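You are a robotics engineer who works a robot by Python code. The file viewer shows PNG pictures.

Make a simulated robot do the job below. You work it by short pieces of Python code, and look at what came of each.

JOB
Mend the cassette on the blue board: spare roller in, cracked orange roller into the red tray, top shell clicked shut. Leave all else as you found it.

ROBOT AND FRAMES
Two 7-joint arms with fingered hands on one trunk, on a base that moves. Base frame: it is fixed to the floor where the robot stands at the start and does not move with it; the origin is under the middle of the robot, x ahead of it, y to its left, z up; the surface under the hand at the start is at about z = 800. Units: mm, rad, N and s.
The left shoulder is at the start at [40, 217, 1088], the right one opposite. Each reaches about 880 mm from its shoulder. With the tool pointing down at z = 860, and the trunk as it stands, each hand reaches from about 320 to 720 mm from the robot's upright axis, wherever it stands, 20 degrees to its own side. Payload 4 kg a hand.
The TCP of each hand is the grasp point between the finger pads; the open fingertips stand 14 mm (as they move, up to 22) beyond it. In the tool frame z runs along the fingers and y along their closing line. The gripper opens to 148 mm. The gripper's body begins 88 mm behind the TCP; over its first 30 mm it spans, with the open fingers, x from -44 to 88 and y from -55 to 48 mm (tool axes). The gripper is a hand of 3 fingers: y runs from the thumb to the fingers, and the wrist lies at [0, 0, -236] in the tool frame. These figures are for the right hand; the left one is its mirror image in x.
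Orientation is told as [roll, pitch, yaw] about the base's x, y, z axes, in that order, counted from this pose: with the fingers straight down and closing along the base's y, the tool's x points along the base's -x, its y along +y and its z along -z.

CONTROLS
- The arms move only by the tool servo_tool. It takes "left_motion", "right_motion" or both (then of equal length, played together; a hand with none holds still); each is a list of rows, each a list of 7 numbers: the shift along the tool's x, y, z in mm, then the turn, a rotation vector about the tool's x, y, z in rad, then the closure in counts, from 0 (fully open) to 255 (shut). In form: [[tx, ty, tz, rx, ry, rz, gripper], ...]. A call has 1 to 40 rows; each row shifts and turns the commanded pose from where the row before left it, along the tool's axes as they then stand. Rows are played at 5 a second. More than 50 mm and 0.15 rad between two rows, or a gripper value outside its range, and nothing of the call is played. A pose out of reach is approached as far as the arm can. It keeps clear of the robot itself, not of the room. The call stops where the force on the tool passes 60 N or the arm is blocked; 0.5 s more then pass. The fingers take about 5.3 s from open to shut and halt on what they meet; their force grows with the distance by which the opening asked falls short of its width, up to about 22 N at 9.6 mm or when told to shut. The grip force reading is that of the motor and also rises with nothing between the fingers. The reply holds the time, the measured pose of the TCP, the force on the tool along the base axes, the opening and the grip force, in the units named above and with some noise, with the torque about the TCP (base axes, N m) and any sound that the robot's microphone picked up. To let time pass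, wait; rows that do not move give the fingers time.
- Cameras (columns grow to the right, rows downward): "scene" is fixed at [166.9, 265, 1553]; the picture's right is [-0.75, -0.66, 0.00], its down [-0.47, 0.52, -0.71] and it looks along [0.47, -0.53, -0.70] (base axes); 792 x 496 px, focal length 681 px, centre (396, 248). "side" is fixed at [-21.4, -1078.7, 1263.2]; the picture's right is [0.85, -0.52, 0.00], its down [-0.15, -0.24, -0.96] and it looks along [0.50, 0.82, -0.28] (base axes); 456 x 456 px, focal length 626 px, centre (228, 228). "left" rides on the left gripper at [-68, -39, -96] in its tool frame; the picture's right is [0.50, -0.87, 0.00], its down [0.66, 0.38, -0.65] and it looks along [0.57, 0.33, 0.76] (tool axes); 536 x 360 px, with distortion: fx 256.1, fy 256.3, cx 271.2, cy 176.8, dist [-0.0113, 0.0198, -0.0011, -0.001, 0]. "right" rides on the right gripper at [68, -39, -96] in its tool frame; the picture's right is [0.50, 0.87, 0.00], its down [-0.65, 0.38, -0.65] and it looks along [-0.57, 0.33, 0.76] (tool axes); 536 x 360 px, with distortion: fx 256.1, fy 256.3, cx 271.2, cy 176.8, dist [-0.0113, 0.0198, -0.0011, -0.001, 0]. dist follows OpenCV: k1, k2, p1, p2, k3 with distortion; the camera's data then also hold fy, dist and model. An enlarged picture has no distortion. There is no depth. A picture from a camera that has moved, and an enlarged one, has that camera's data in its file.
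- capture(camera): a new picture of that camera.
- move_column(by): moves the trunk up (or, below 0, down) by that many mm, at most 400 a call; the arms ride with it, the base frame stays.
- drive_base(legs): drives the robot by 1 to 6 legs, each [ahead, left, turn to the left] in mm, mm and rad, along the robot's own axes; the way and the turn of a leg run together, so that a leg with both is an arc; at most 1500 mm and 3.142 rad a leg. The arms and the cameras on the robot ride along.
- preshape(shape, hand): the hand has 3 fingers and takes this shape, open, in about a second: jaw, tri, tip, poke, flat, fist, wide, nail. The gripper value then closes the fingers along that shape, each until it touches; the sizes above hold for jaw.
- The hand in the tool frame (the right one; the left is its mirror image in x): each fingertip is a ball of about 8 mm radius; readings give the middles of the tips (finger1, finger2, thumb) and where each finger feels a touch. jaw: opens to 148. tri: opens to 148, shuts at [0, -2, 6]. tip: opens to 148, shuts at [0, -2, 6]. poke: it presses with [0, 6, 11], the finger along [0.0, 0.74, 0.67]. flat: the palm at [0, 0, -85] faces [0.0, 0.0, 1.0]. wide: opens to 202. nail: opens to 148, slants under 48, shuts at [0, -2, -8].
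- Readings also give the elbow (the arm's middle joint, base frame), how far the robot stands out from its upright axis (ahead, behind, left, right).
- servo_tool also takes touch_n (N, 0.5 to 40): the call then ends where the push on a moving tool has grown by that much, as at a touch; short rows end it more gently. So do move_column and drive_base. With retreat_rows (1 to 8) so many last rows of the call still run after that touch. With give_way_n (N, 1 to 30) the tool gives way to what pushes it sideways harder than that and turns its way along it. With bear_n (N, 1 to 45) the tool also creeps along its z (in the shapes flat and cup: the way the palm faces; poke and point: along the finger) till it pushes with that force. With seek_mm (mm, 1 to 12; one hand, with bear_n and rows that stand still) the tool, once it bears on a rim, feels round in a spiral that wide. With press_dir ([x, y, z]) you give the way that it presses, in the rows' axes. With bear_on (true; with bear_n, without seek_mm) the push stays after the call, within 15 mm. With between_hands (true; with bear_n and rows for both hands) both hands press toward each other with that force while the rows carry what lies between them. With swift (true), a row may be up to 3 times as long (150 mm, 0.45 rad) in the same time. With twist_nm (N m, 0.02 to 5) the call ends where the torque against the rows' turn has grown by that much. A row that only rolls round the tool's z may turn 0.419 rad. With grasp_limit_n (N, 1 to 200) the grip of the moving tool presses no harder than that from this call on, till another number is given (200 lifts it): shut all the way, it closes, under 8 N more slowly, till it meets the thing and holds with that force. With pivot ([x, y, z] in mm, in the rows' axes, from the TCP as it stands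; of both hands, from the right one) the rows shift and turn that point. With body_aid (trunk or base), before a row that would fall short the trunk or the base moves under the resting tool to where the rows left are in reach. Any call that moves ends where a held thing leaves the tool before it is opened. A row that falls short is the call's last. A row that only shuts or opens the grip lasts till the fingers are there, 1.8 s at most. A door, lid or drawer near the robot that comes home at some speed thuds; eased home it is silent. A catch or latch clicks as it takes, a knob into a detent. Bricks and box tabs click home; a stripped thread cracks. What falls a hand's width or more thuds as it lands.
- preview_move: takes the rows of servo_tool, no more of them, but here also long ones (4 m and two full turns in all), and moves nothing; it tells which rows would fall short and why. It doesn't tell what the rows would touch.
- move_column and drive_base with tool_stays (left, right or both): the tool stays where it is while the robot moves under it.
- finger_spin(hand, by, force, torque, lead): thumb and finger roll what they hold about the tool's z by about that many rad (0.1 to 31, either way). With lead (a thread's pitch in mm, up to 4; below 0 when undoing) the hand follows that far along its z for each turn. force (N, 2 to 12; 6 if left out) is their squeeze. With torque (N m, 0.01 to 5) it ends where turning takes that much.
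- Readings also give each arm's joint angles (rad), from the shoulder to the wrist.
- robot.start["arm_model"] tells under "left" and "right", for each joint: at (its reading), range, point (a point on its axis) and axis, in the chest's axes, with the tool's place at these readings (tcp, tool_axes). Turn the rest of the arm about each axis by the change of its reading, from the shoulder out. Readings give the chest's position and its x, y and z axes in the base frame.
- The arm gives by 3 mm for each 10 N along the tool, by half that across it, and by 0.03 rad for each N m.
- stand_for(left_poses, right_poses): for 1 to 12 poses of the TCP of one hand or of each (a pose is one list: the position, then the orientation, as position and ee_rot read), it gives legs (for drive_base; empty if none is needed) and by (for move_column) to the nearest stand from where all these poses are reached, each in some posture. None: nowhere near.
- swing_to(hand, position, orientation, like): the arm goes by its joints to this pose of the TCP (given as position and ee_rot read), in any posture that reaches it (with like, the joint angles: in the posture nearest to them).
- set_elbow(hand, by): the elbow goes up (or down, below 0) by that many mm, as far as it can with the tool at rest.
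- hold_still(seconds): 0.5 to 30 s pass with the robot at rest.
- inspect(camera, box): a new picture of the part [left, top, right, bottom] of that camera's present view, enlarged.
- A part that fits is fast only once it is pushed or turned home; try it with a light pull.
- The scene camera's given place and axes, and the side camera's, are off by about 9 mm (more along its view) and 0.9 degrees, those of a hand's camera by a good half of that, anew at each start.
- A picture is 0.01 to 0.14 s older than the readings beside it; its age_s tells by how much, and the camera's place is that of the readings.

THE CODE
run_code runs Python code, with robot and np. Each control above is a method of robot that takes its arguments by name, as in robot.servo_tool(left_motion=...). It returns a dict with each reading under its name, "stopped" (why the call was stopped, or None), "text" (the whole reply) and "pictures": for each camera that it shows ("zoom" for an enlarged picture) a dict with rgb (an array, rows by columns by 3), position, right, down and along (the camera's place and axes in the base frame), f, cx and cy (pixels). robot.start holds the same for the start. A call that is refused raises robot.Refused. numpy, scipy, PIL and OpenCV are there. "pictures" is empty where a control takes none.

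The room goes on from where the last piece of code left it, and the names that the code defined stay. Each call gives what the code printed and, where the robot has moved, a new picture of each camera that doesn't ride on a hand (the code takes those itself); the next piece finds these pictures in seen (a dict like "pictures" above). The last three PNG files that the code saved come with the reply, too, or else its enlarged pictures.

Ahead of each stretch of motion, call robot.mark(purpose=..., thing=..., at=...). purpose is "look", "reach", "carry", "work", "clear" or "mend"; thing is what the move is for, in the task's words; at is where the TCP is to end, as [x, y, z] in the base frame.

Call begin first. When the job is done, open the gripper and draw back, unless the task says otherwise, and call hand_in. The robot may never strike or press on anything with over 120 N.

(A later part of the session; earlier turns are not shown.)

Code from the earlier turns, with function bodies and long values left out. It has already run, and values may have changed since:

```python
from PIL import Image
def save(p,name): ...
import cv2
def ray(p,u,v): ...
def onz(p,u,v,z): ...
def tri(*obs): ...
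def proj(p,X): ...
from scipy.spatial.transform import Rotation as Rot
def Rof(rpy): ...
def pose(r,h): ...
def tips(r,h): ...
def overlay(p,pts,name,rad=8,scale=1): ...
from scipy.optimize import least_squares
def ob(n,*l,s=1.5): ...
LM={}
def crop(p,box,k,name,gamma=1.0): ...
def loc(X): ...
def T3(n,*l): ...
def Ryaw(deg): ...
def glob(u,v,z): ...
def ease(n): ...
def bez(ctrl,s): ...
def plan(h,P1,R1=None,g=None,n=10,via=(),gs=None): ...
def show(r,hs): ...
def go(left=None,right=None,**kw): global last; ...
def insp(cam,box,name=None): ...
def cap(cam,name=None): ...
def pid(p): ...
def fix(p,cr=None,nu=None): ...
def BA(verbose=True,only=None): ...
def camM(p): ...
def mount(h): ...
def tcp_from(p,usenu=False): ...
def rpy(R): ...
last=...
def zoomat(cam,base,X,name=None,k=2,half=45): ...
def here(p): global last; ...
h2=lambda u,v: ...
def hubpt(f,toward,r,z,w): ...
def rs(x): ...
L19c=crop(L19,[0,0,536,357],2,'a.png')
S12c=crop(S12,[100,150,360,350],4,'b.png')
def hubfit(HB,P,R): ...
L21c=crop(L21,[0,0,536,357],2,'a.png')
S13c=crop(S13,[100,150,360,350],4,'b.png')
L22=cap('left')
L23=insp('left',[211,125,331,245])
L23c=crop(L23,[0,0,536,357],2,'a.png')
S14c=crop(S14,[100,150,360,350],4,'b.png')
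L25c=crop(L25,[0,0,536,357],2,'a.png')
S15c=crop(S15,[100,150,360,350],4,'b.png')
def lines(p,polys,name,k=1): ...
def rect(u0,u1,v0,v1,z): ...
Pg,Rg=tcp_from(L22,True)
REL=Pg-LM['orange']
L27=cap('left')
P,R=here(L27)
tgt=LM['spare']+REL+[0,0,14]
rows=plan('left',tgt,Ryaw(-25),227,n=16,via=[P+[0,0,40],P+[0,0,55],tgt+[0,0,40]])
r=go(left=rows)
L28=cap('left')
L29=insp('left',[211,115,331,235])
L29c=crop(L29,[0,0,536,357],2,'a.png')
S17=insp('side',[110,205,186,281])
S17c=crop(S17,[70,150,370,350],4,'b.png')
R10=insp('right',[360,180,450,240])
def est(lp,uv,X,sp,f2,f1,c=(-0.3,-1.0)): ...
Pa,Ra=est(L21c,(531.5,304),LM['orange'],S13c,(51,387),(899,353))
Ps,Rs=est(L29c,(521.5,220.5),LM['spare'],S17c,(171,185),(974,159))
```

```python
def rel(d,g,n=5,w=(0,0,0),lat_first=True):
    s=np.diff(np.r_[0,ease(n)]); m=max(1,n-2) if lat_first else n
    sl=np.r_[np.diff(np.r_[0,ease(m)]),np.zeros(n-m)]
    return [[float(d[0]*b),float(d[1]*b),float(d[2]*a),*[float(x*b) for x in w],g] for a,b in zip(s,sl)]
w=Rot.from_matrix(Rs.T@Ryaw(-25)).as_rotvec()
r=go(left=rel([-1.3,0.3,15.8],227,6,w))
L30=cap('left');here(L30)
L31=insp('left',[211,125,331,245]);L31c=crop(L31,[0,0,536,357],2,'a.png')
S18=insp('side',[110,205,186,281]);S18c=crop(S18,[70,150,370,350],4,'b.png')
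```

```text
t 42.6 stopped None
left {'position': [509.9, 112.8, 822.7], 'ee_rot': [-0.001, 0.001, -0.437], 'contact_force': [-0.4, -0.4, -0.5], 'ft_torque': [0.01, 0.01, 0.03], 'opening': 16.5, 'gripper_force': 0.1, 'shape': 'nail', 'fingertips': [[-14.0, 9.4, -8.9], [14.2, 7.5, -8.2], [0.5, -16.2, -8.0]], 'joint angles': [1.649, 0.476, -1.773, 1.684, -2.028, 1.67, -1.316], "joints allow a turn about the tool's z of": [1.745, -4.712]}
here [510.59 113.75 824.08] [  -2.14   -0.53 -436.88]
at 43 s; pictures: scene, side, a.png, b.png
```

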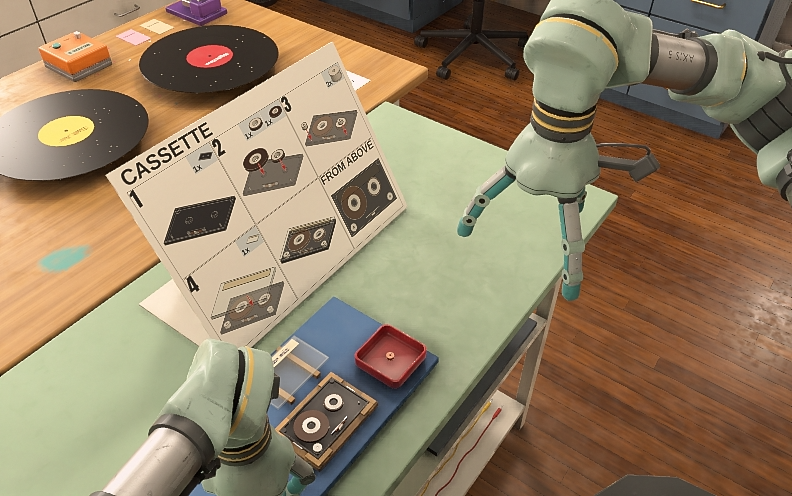

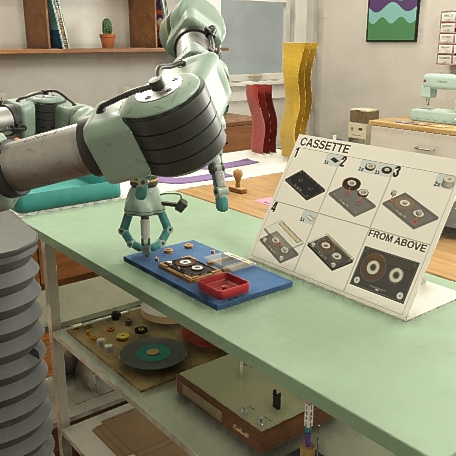

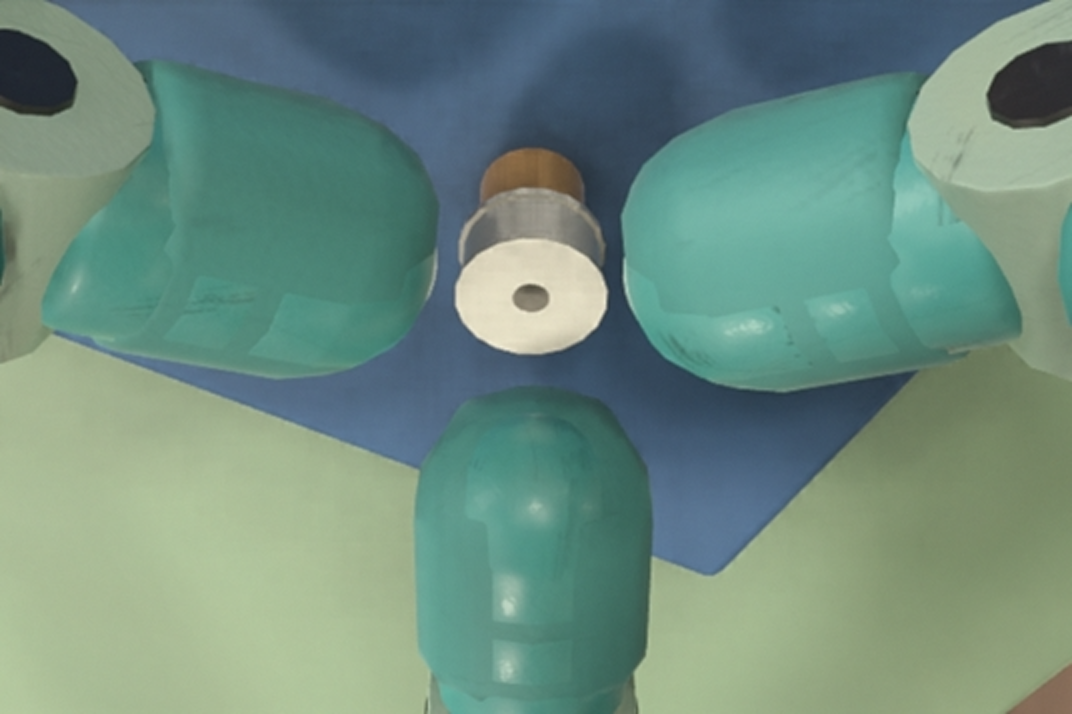

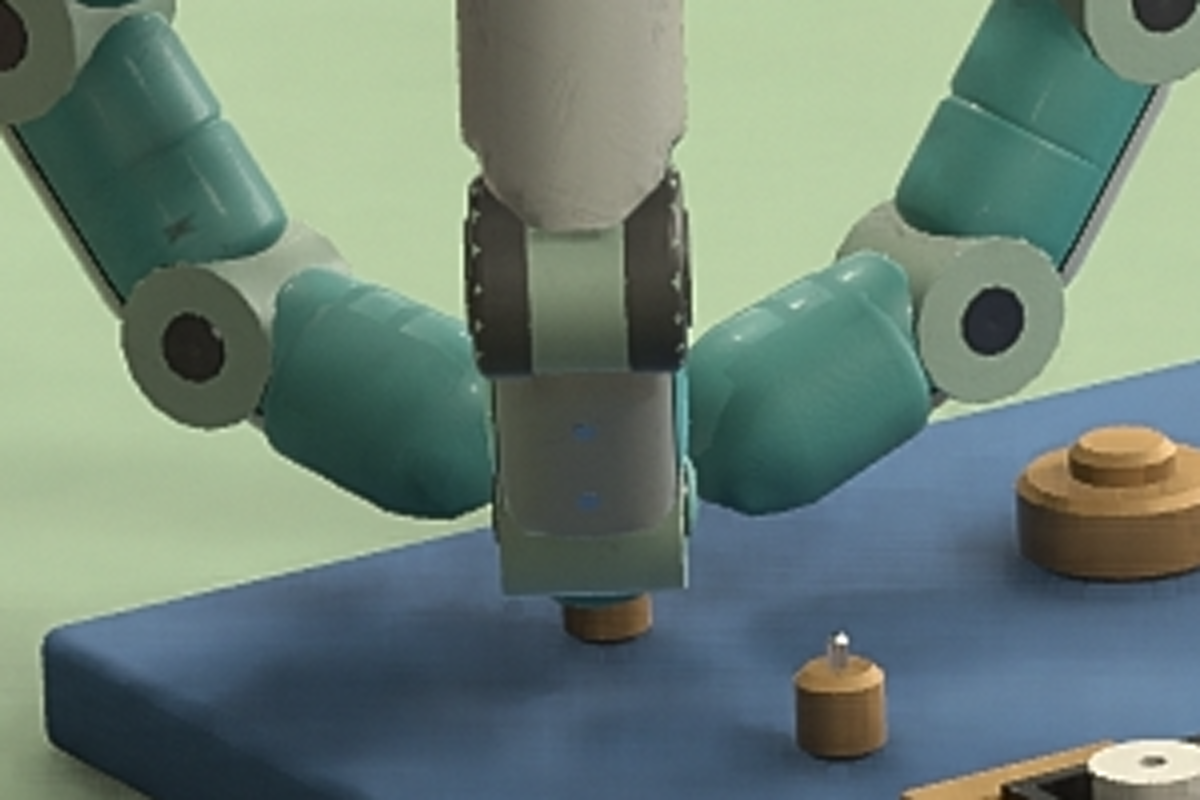

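```python
Ps,Rs=est(L31c,(531,297),LM['spare'],S18c,(194,347),(993,320))
d=Rs.T@(LM['spare']-Ps)-Ra.T@(LM['orange']-Pa);print(d)
if np.abs(d).max()<0.8:
    r=go(left=[[0,0,0,0,0,0,255]]*3,grasp_limit_n=4)
    L32=insp('left',[211,125,331,245]);L32c=crop(L32,[0,0,536,357],2,'a.png')
    S19=insp('side',[110,205,186,281]);S19c=crop(S19,[70,150,370,350],4,'b.png')
```

```text
P [510.08 112.83 823.47] r 37.15 res [0.08 0.06 0.18] P-X [-0.17  1.03 -2.98] in tool [-0.59 -0.86 -2.98]
[-0.12 -0.03  0.62]
t 43.9 stopped None
left {'position': [509.6, 112.2, 823.5], 'ee_rot': [0.001, 0.008, -0.437], 'contact_force': [-1.7, 0.0, 2.3], 'mean force': [0.34, -0.09, 1.98], 'ft_torque': [0.03, 0.0, 0.02], 'opening': 2.7, 'gripper_force': 4.4, 'shape': 'nail', 'fingertips': [[-9.3, 4.7, -8.3], [9.3, 4.9, -7.7], [0.5, -8.5, -8.0]], 'touch': [[-4.7, 3.0, -1.1], [4.6, 2.6, -0.9], [0.4, -3.8, 0.1]], 'joint angles': [1.653, 0.471, -1.777, 1.676, -2.023, 1.677, -1.323], "joints allow a turn about the tool's z of": [1.745, -4.712]}
at 44 s; pictures: scene, side, a.png, b.png
```

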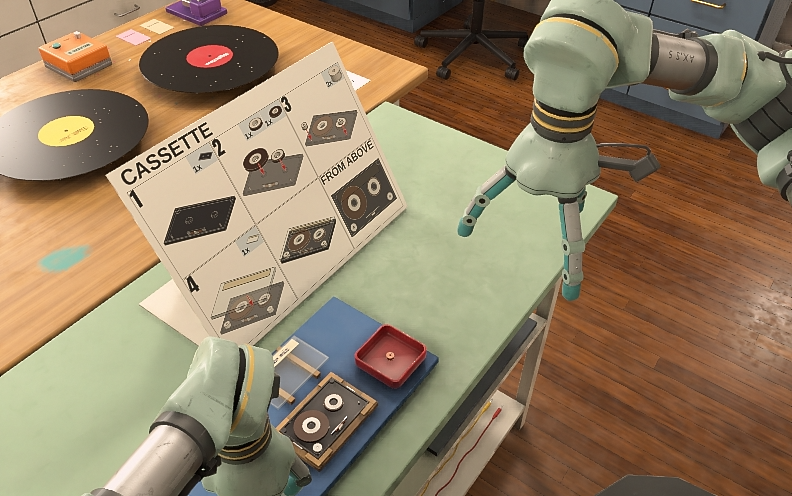

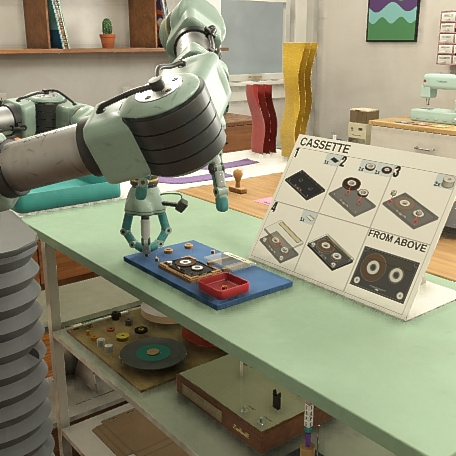

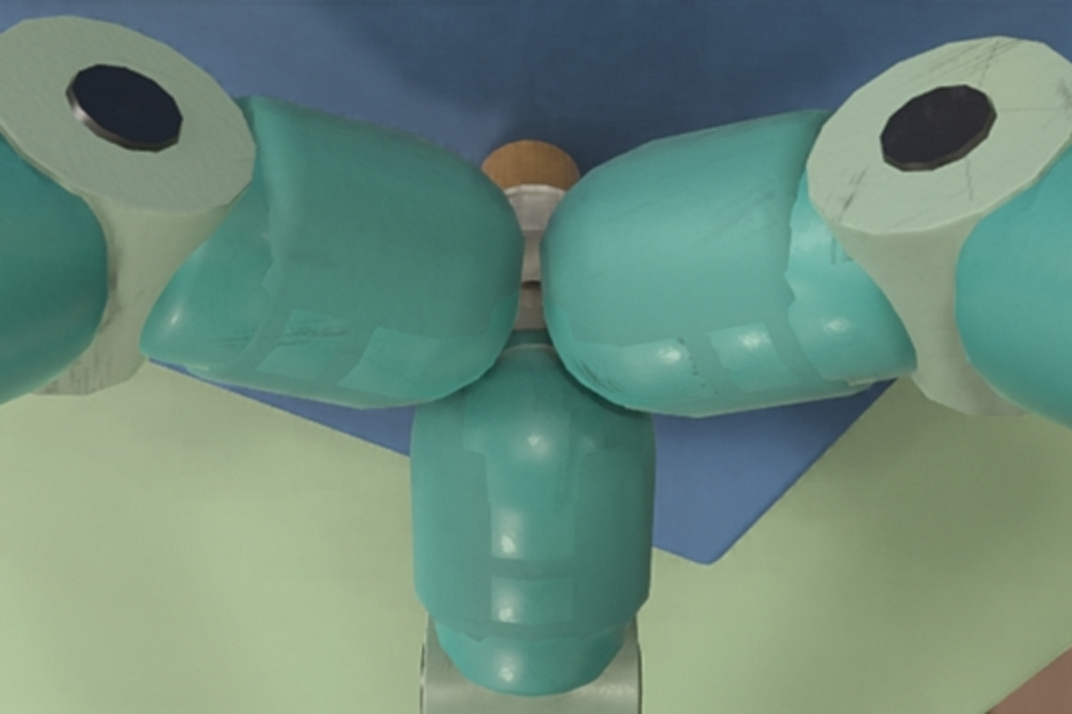

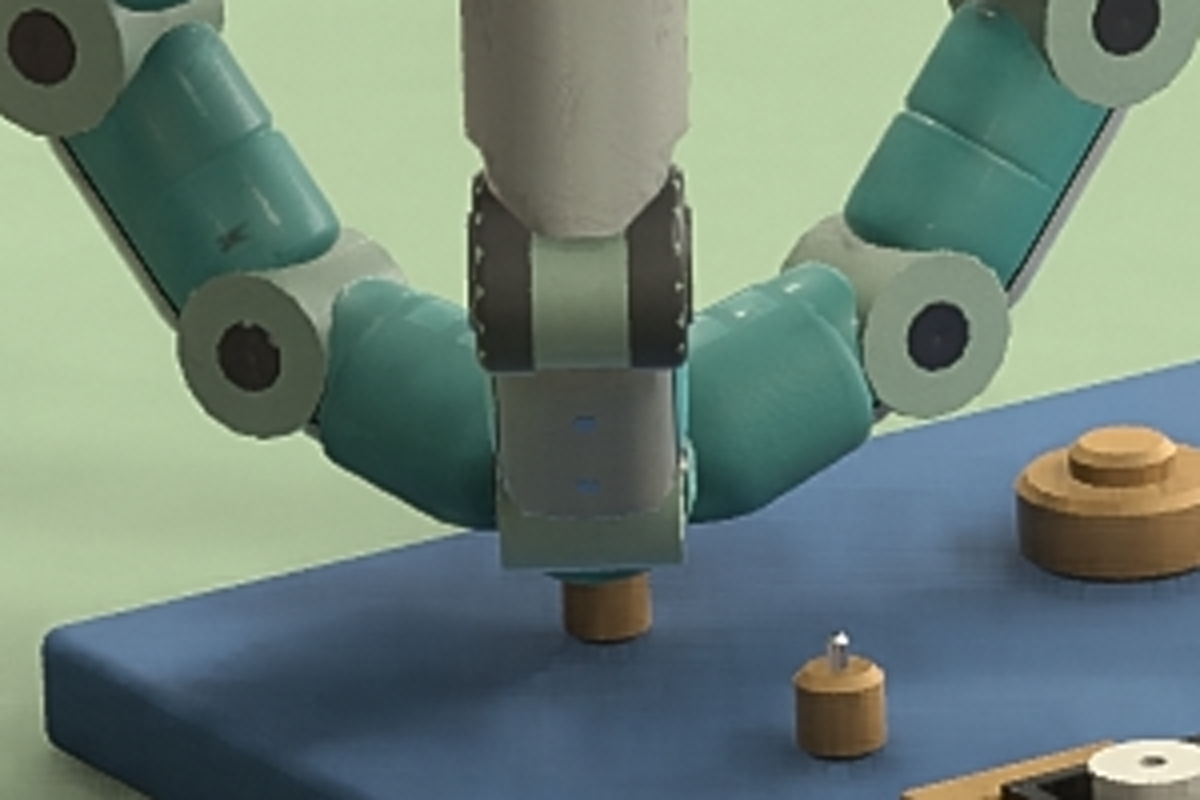

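```python
robot.mark(purpose='carry',thing='spare roller',at=[528.2,-61,825])
r=go(left=[[0,0,-d,0,0,0,255] for d in (1,2,3,4,3)])
L33=cap('left');here(L33)
L34=insp('left',[211,125,331,245]);L34c=crop(L34,[0,0,536,357],2,'a.png')
S20=insp('side',[110,205,186,281]);S20c=crop(S20,[70,150,370,350],4,'b.png')
```

```text
t 45.3 stopped None
left {'position': [509.9, 112.6, 834.8], 'ee_rot': [0.001, 0.007, -0.439], 'contact_force': [0.7, 0.6, -0.2], 'ft_torque': [0.0, 0.0, 0.01], 'opening': 3.7, 'gripper_force': 2.6, 'shape': 'nail', 'fingertips': [[-9.3, 4.7, -8.3], [9.3, 4.9, -7.7], [0.1, -10.4, -7.7]], 'touch': [[-3.0, 3.1, -2.0], [4.2, 2.6, -0.6], [0.5, -3.0, -1.2]], 'joint angles': [1.674, 0.471, -1.773, 1.677, -2.011, 1.693, -1.332], "joints allow a turn about the tool's z of": [1.745, -4.887]}
here [511.28 112.26 834.93] [   1.55    6.88 -436.58]
at 45 s; pictures: scene, side, a.png, b.png
```

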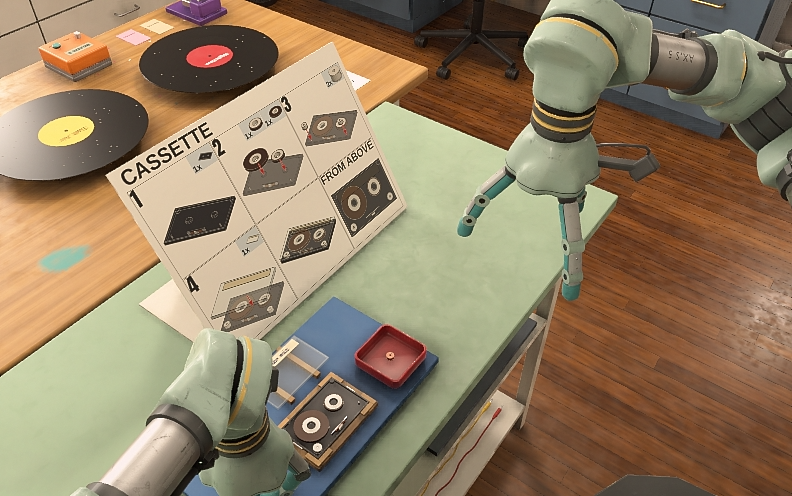

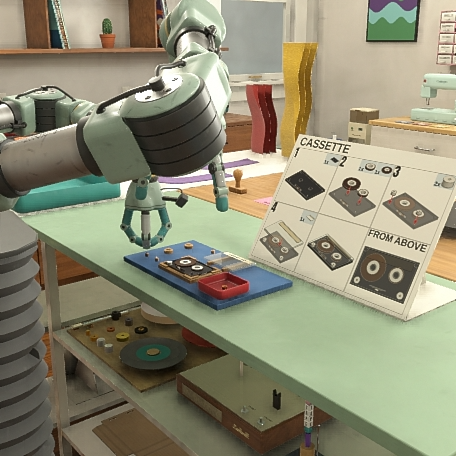

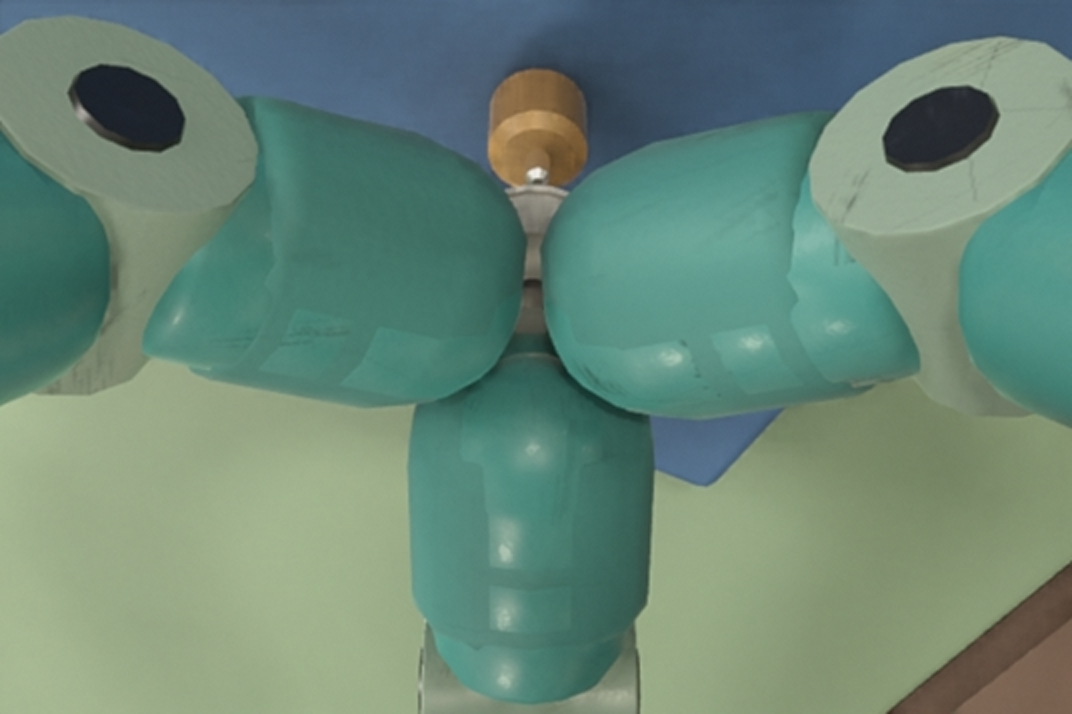

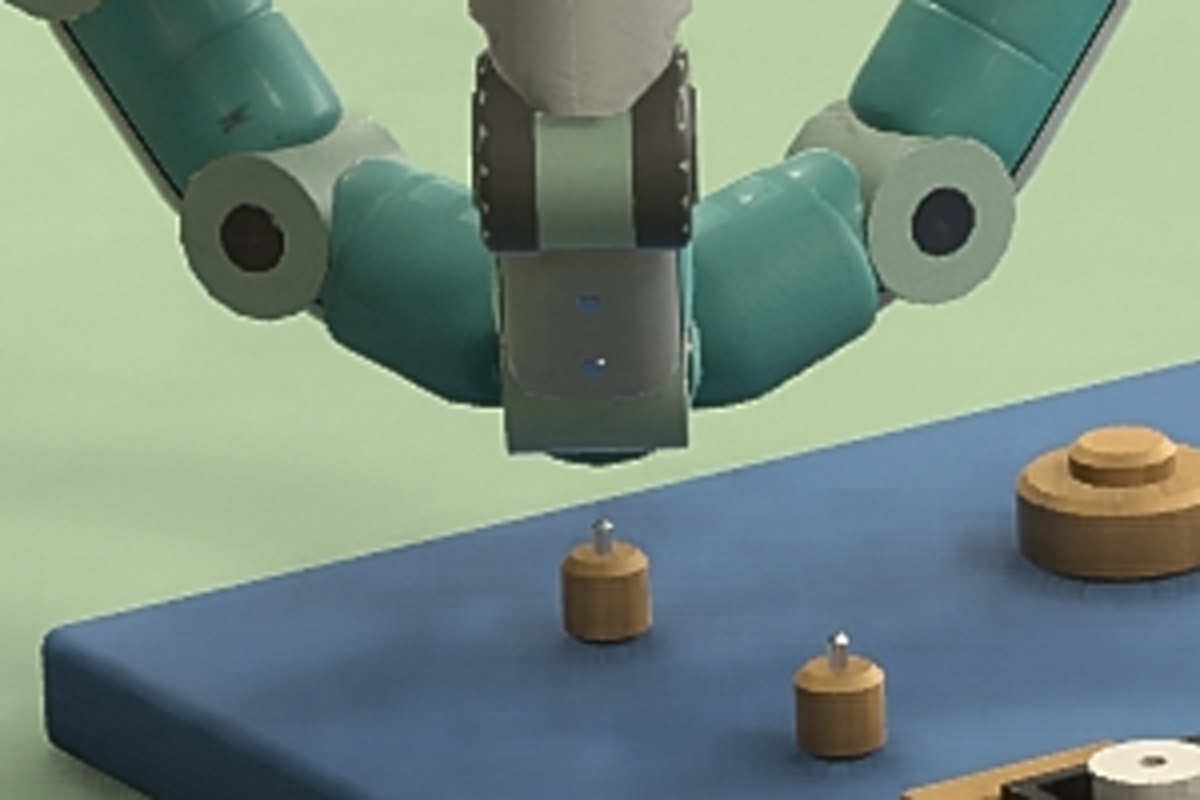

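```python
P,R=tcp_from(L33);Pr=np.array(r['left_position']);P=np.array([510.4,112.6,835.0])
last['left_position']=P
tgt=LM['pin']+[0,1.0,0];tgt[2]=839
rows=plan('left',tgt,Ryaw(-25),255,n=14,via=[P+[0,-15,22],tgt+[0,10,20]])
r=go(left=rows)
L35=cap('left');here(L35)
L36=insp('left',[211,125,331,245]);L36c=crop(L36,[0,0,536,357],2,'a.png')
S21=insp('side',[155,225,231,301]);S21c=crop(S21,[100,150,360,350],4,'b.png')
def strip(ps,name):
    ims=[crop(p,[225,60,310,185],5,None)['rgb'] for p in ps]
    Image.fromarray(np.hstack(ims)).save(name)
strip([L31,L34,L36],'c.png')
```

```text
t 48.7 stopped None
left {'position': [527.8, -60.8, 840.0], 'ee_rot': [0.003, -0.005, -0.436], 'contact_force': [0.3, -0.6, 0.6], 'ft_torque': [-0.01, 0.02, 0.03], 'opening': 3.2, 'gripper_force': 3.3, 'shape': 'nail', 'fingertips': [[-9.3, 4.7, -8.3], [9.3, 4.9, -7.7], [0.1, -10.4, -7.7]], 'touch': [[-4.5, 2.6, -1.1], [4.6, 1.5, -1.1], [1.3, -5.0, -1.3]], 'joint angles': [1.648, 0.012, -1.733, 1.272, -1.99, 1.728, -1.29], "joints allow a turn about the tool's z of": [1.745, -4.712]}
here [527.36 -61.26 839.63] [   6.45   -6.29 -434.07]
at 49 s; pictures: scene, side, a.png, b.png, c.png
```

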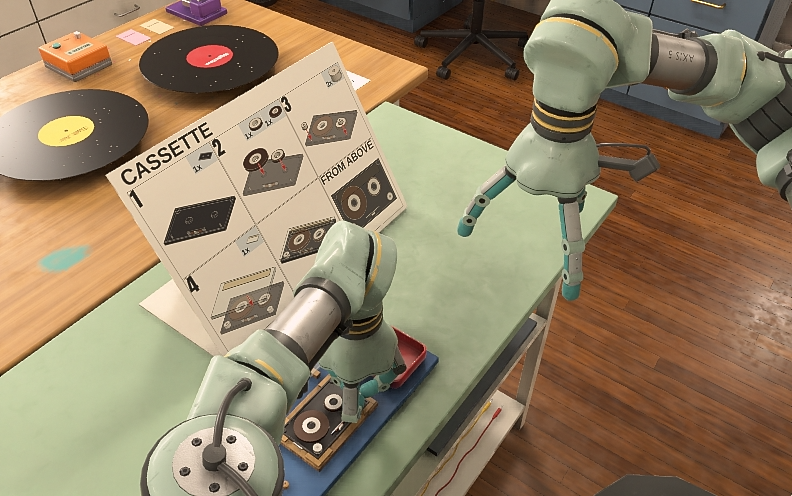

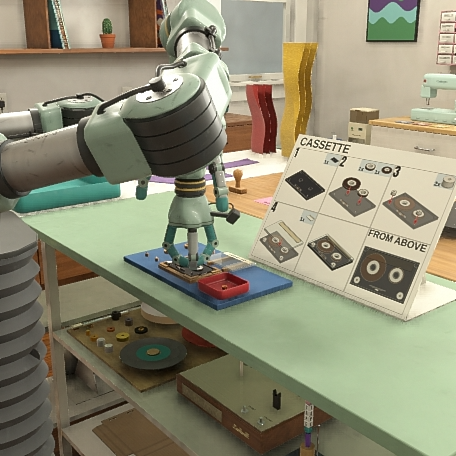

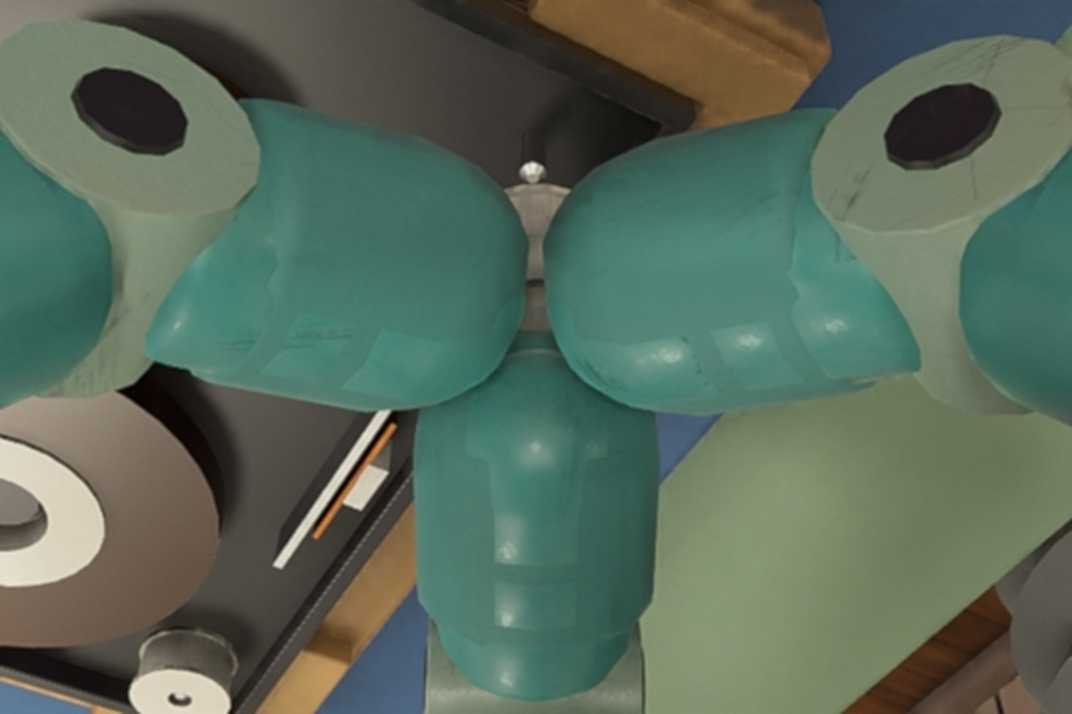

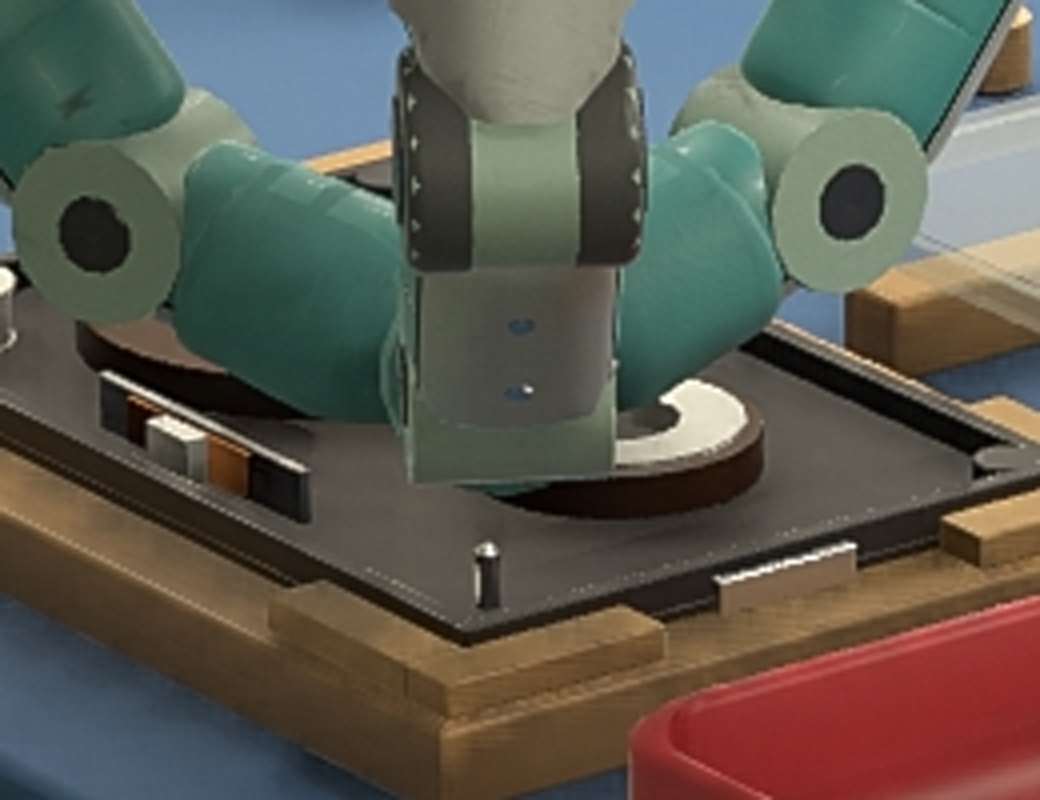

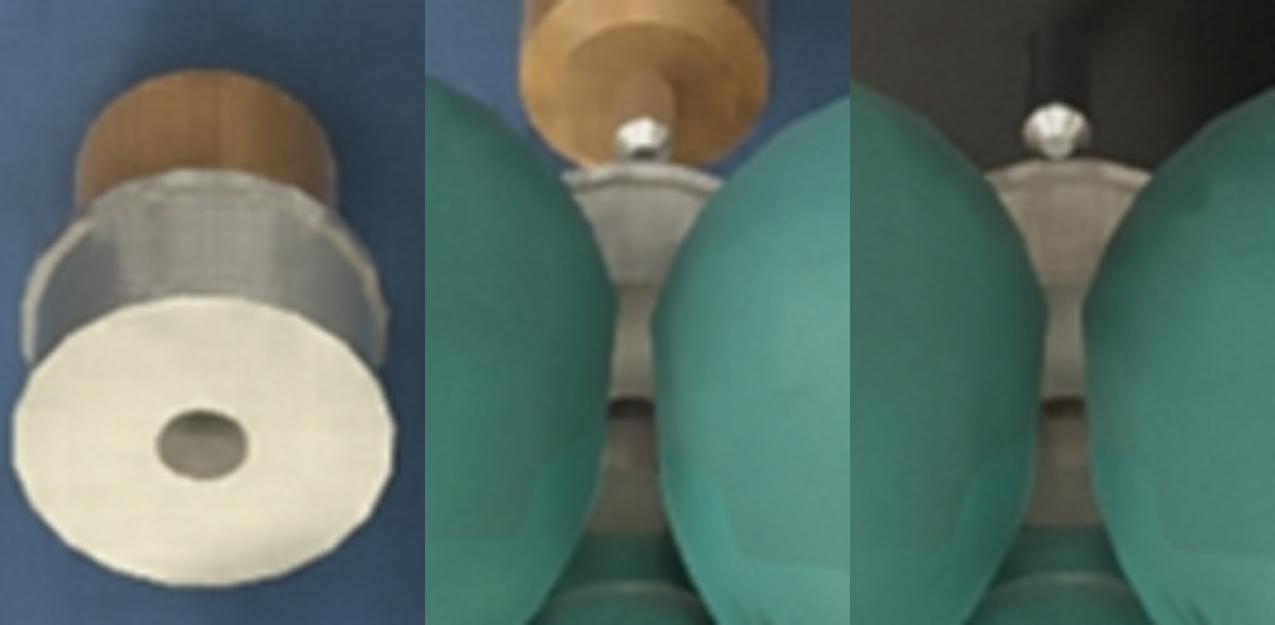

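```python
Pc,Rc=est(L36c,(532.5,172),LM['pin'],S21c,(95,234),(853,203))
def held(lp,uv,z):
    P0,R=tcp_from(lp);o,d=ray(fix(lp,None,{}),*uv);o=R.T@(o-P0);d=R.T@d;return o+d*(z-o[2])/d[2]
print(held(L31c,(531,297),-2.98),[held(L36c,(534.7,292.6),z) for z in(-3,-2.5,-2)])
est(L32c,(531,294),LM['spare'],S19c,(249,356),(938,336))
print(held(L25c,(535,300),-3.3))
```

```text
P [528.02 -60.89 839.28] r 31.17 res [0.27 0.25 0.56] P-X [-0.19  0.97 12.05] in tool [-0.5  -0.88 12.05]
[-0.62 -0.88 -2.98] [array([-0.87, -1.32, -3.  ]), array([-0.5 , -1.11, -2.5 ]), array([-0.12, -0.89, -2.  ])]
P [510.08 112.81 823.92] r 31.35 res [0.06 0.05 0.15] P-X [-0.17  1.   -2.52] in tool [-0.56 -0.83 -2.53]
[-0.48 -1.12 -3.3 ]
at 49 s; pictures: none, as the robot has not moved
```

```python
r=go(left=rel([0,0.22,7.3],255,4))
L37=cap('left');here(L37)
L38=insp('left',[211,125,331,245]);L38c=crop(L38,[0,0,536,357],2,'a.png')
S22=insp('side',[155,225,231,301]);S22c=crop(S22,[100,150,360,350],4,'b.png')
```

```text
t 50.1 stopped None
left {'position': [528.6, -60.3, 831.2], 'ee_rot': [0.007, -0.006, -0.435], 'contact_force': [-0.2, 0.5, -0.2], 'ft_torque': [0.01, 0.03, 0.03], 'opening': 3.2, 'gripper_force': 3.3, 'shape': 'nail', 'fingertips': [[-9.3, 4.7, -8.3], [9.3, 4.9, -7.7], [0.1, -10.4, -7.7]], 'touch': [[-3.8, 3.2, -0.7], [4.9, 0.7, -1.3], [0.6, -5.9, -0.5]], 'joint angles': [1.635, 0.014, -1.737, 1.274, -1.995, 1.717, -1.285], "joints allow a turn about the tool's z of": [1.745, -4.712]}
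here [527.51 -60.99 831.55] [   4.52   -4.78 -433.45]
at 50 s; pictures: scene, side, a.png, b.png
```

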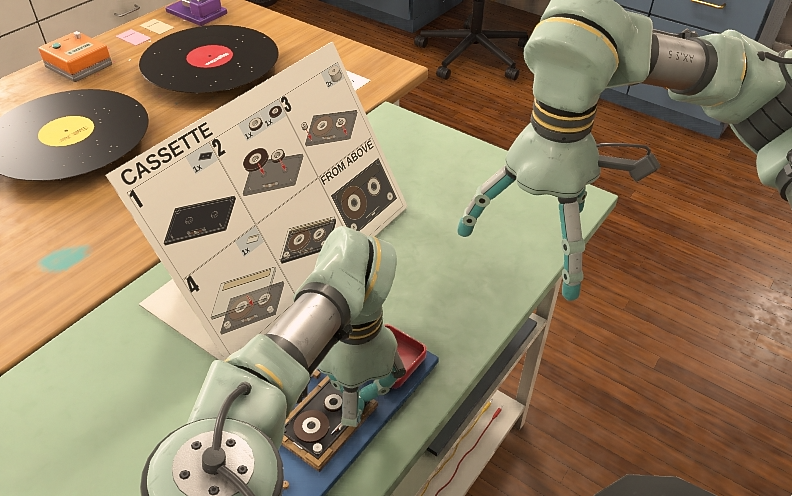

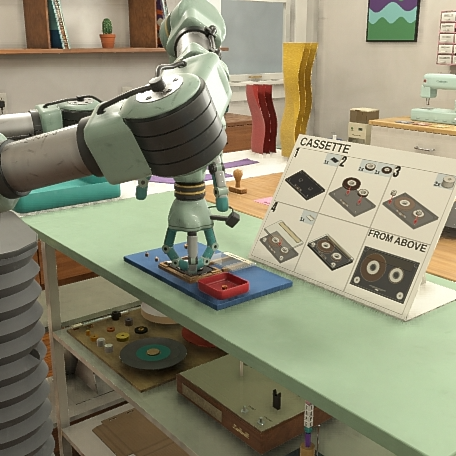

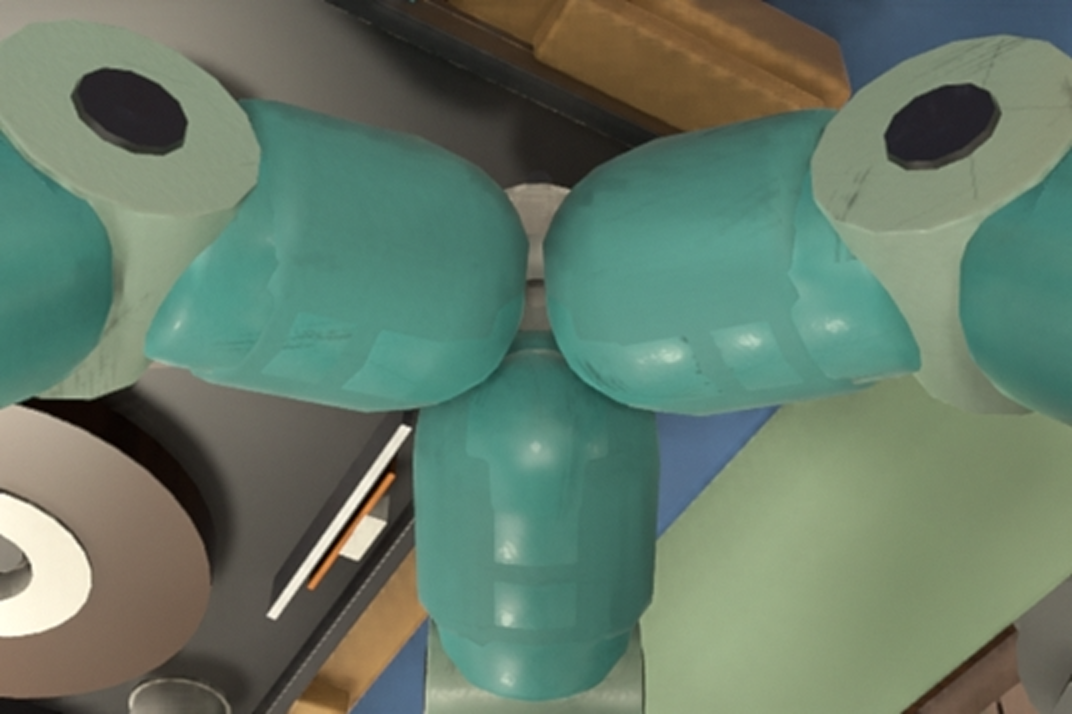

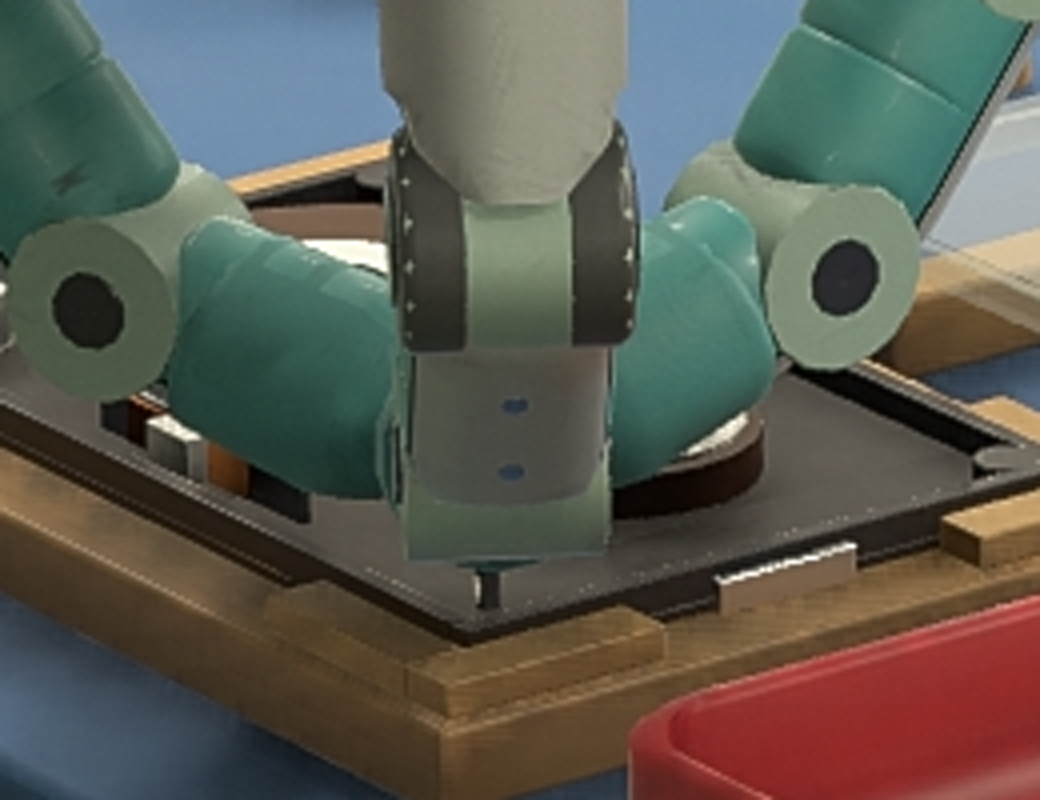

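```python
for n,uv in(('f3',(534,51)),('shR',(405.5,429)),('shL',(272.5,616))):
    P_,R_=est(L38c,uv,LM[n],S22c,(88,310),(845,278));print('   pin in tool',R_.T@(LM['pin']-P_))
print('check on previous')
for n,uv in(('shL',(278,566)),):
    P_,R_=est(L36c,uv,LM[n],S21c,(95,234),(853,203));print('   pin in tool',R_.T@(LM['pin']-P_))
for n,uv in(('f3',(527,128)),('shR',(395,505)),('shL',(260,690))):
    P_,R_=est(L23c,uv,LM[n],S14c,(99,398),(860,369));print('   pin in tool',R_.T@(LM['pin']-P_))
```

```text
P [527.86 -59.88 832.26] r 31.26 res [0.16 0.17 0.33] P-X [-7.72 11.8   8.47] in tool [-11.92  -7.51   8.49]
   pin in tool [-1.12 -1.67  5.02]
P [528.02 -59.93 832.13] r 31.31 res [0.04 0.03 0.12] P-X [  3.66 -22.65   4.94] in tool [12.86 19.    4.96]
   pin in tool [-0.95 -1.69  4.9 ]
P [528.03 -59.8  832.22] r 31.27 res [0.12 0.09 0.26] P-X [  7.36 -52.31   5.51] in tool [28.68 44.36  5.58]
   pin in tool [-1.   -1.81  4.98]
check on previous
P [528.17 -61.06 839.2 ] r 31.22 res [0.13 0.05 0.33] P-X [  7.5  -53.56  12.49] in tool [29.41 45.36 12.6 ]
   pin in tool [-0.29 -0.79 11.96]
P [528.28 -61.09 824.53] r 31.53 res [0.07 0.14 0.11] P-X [-7.3  10.59  0.74] in tool [-11.1   -6.51   0.7 ]
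   pin in tool [-0.25 -0.73 -2.7 ]
P [528.29 -61.08 824.58] r 31.51 res [0.09 0.18 0.13] P-X [  3.92 -23.81  -2.61] in tool [13.64 19.91 -2.55]
   pin in tool [-0.25 -0.73 -2.65]
P [528.34 -60.97 824.6 ] r 31.5 res [0.12 0.22 0.16] P-X [  7.67 -53.48  -2.11] in tool [29.59 45.22 -1.96]
   pin in tool [-0.24 -0.85 -2.64]
at 50 s; pictures: none, as the robot has not moved
```

```python
r=go(left=[[-0.55,-0.65,0.4,0,0,0,255],[0,0,0.4,0,0,0,255]])
L39=insp('left',[211,125,331,245]);L39c=crop(L39,[0,0,536,357],2,'a.png')
S23=insp('side',[155,225,231,301]);S23c=crop(S23,[100,150,360,350],4,'b.png')
def track(p0,uv,p1,h=30,s=110):
    g=lambda p:cv2.cvtColor(np.ascontiguousarray(p['rgb']).astype(np.uint8),cv2.COLOR_RGB2GRAY)
    A=cv2.copyMakeBorder(g(p0),200,200,200,200,cv2.BORDER_REPLICATE);B=cv2.copyMakeBorder(g(p1),200,200,200,200,cv2.BORDER_REPLICATE)
    u,v=int(round(uv[0]))+200,int(round(uv[1]))+200
    m=cv2.matchTemplate(B[v-h-s:v+h+s+1,u-h-s:u+h+s+1],A[v-h:v+h+1,u-h:u+h+1],cv2.TM_CCOEFF_NORMED)
    j,i=np.unravel_index(m.argmax(),m.shape)
    sub=lambda a,b,c:0.5*(a-c)/(a-2*b+c)
    di=sub(*m[j,i-1:i+2]) if 0<i<m.shape[1]-1 else 0;dj=sub(*m[j-1:j+2,i]) if 0<j<m.shape[0]-1 else 0
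    return (uv[0]+i+di-s,uv[1]+j+dj-s),round(float(m.max()),2)
def pinintool(lp,sp):
    f2,q2=track(S22c,(88,310),sp,45);f1,q1=track(S22c,(845,278),sp,45);out=[]
    for n,uv in(('f3',(534,51)),('shR',(405.5,429)),('shL',(272.5,616))):
        w,q=track(L38c,uv,lp,14 if n=='shR' else 25)
        P_,R_=est(lp,w,LM[n],sp,f2,f1);out.append(R_.T@(LM['pin']-P_));print('  ',n,np.array(w),q,q1,q2,'pin in tool',out[-1])
    return np.median(out,0)
print(pinintool(L39c,S23c))
```

```text
t 50.6 stopped None
left {'position': [529.8, -60.8, 830.8], 'ee_rot': [0.005, -0.006, -0.437], 'contact_force': [0.1, -0.5, 0.6], 'ft_torque': [0.04, -0.01, 0.01], 'opening': 3.2, 'gripper_force': 3.2, 'shape': 'nail', 'fingertips': [[-9.3, 4.7, -8.3], [9.3, 4.9, -7.7], [0.1, -10.4, -7.7]], 'touch': [[-4.6, 2.9, -1.1], [4.6, 1.7, -1.2], [1.0, -5.0, -0.7]], 'joint angles': [1.635, 0.014, -1.737, 1.269, -1.995, 1.717, -1.286], "joints allow a turn about the tool's z of": [1.745, -4.712]}
P [528.53 -60.04 831.55] r 31.28 res [0.12 0.11 0.25] P-X [-7.05 11.64  7.76] in tool [-11.26  -7.61   7.8 ]
   f3 [539.87  62.85] 0.98 0.99 0.99 pin in tool [-0.45 -1.8   4.31]
P [528.59 -60.22 831.5 ] r 31.32 res [0.01 0.06 0.09] P-X [  4.22 -22.95   4.3 ] in tool [13.55 18.99  4.3 ]
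   shR [409.46 439.69] 0.95 0.99 0.99 pin in tool [-0.32 -1.66  4.26]
P [528.55 -60.13 831.63] r 31.26 res [0.11 0.07 0.26] P-X [  7.88 -52.64   4.92] in tool [29.41 44.36  4.94]
   shL [276.16 625.51] 0.99 0.99 0.99 pin in tool [-0.39 -1.73  4.39]
[-0.39 -1.73  4.31]
at 51 s; pictures: scene, side, a.png, b.png
```

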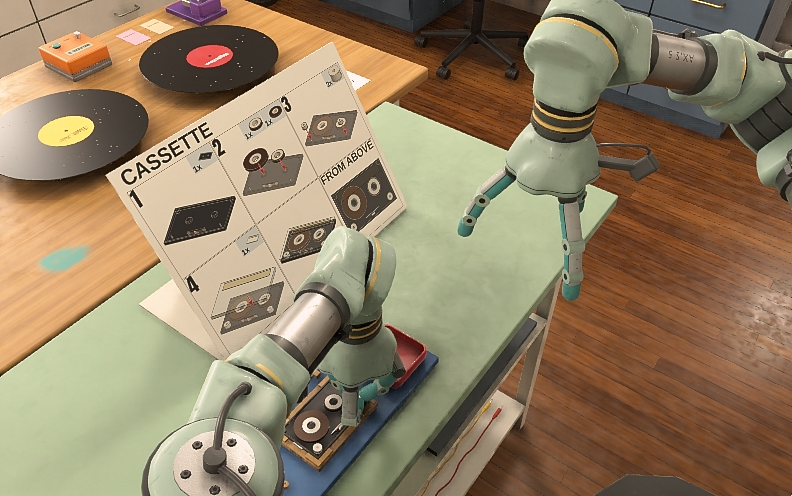

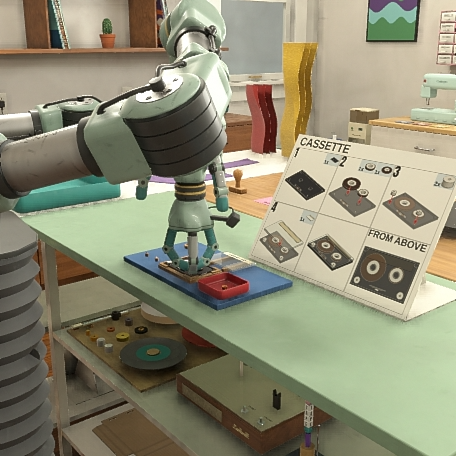

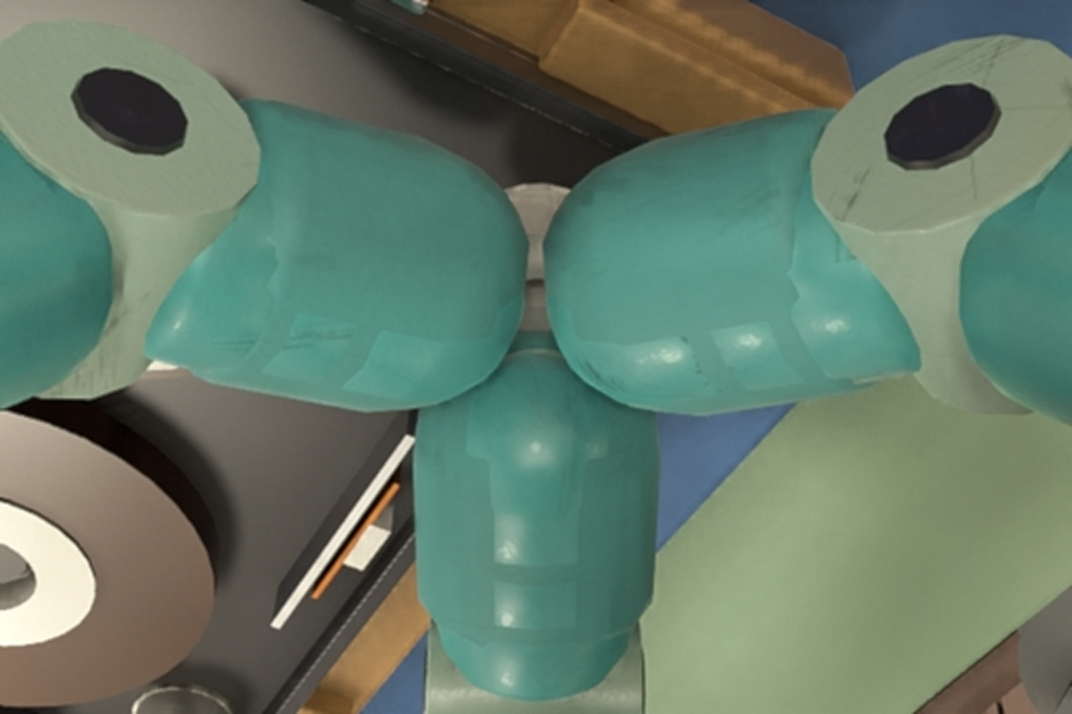

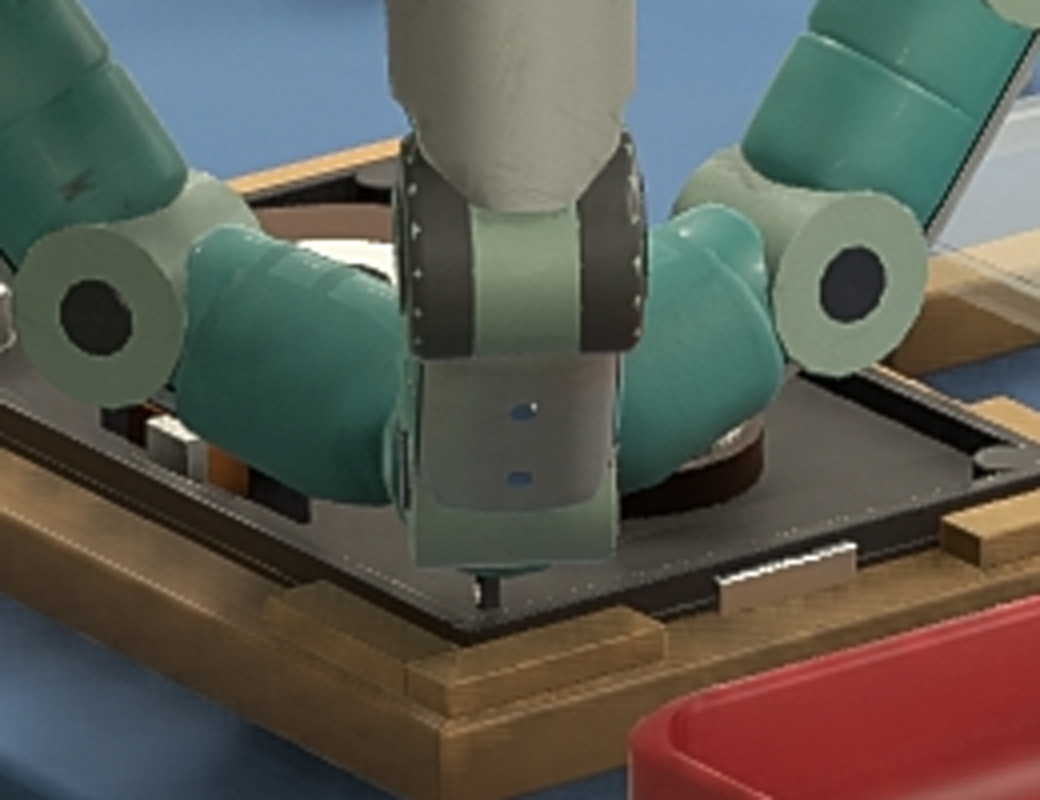

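```python
rows=[[0.05,-0.5,0.3,0,0,0,255]]+[[0,0,d,0,0,0,255] for d in (0.5,0.6,0.7,0.9,1,1,0.7,0.5,0.4)]
r=go(left=rows,touch_n=2)
L40=insp('left',[211,125,331,245]);L40c=crop(L40,[0,0,536,357],2,'a.png')
S24=insp('side',[155,225,231,301]);S24c=crop(S24,[100,150,360,350],4,'b.png')
print(pinintool(L40c,S24c))
strip([L23,L39,L40],'c.png')
```

```text
t 53.0 stopped None
left {'position': [528.7, -62.4, 824.2], 'ee_rot': [0.006, -0.004, -0.434], 'contact_force': [0.3, 0.4, 2.2], 'ft_torque': [0.0, -0.02, -0.01], 'opening': 3.7, 'gripper_force': 3.9, 'shape': 'nail', 'fingertips': [[-9.3, 4.7, -8.3], [9.3, 4.9, -7.7], [0.1, -10.4, -7.7]], 'touch': [[-3.6, 2.6, -0.1], [4.5, 1.4, -1.2], [0.5, -5.0, -0.6]], 'joint angles': [1.625, 0.009, -1.742, 1.265, -2.0, 1.707, -1.281], "joints allow a turn about the tool's z of": [1.745, -4.712]}
P [528.44 -61.1  825.75] r 31.48 res [0.18 0.15 0.44] P-X [-7.14 10.58  1.96] in tool [-10.91  -6.61   1.99]
   f3 [529.6  118.07] 0.98 1.0 0.99 pin in tool [-0.12 -0.77 -1.49]
P [528.56 -61.23 825.66] r 31.52 res [0.06 0.11 0.26] P-X [  4.2  -23.95  -1.54] in tool [13.88 19.97 -1.49]
   shR [396.98 497.34] 0.95 1.0 0.99 pin in tool [ 0.05 -0.71 -1.58]
P [528.56 -61.2  825.72] r 31.5 res [0.1  0.05 0.32] P-X [  7.89 -53.71  -0.98] in tool [29.76 45.41 -0.85]
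   shL [261.07 681.55] 0.99 1.0 0.99 pin in tool [ 0.03 -0.73 -1.52]
[ 0.03 -0.73 -1.52]
at 53 s; pictures: scene, side, a.png, b.png, c.png
```

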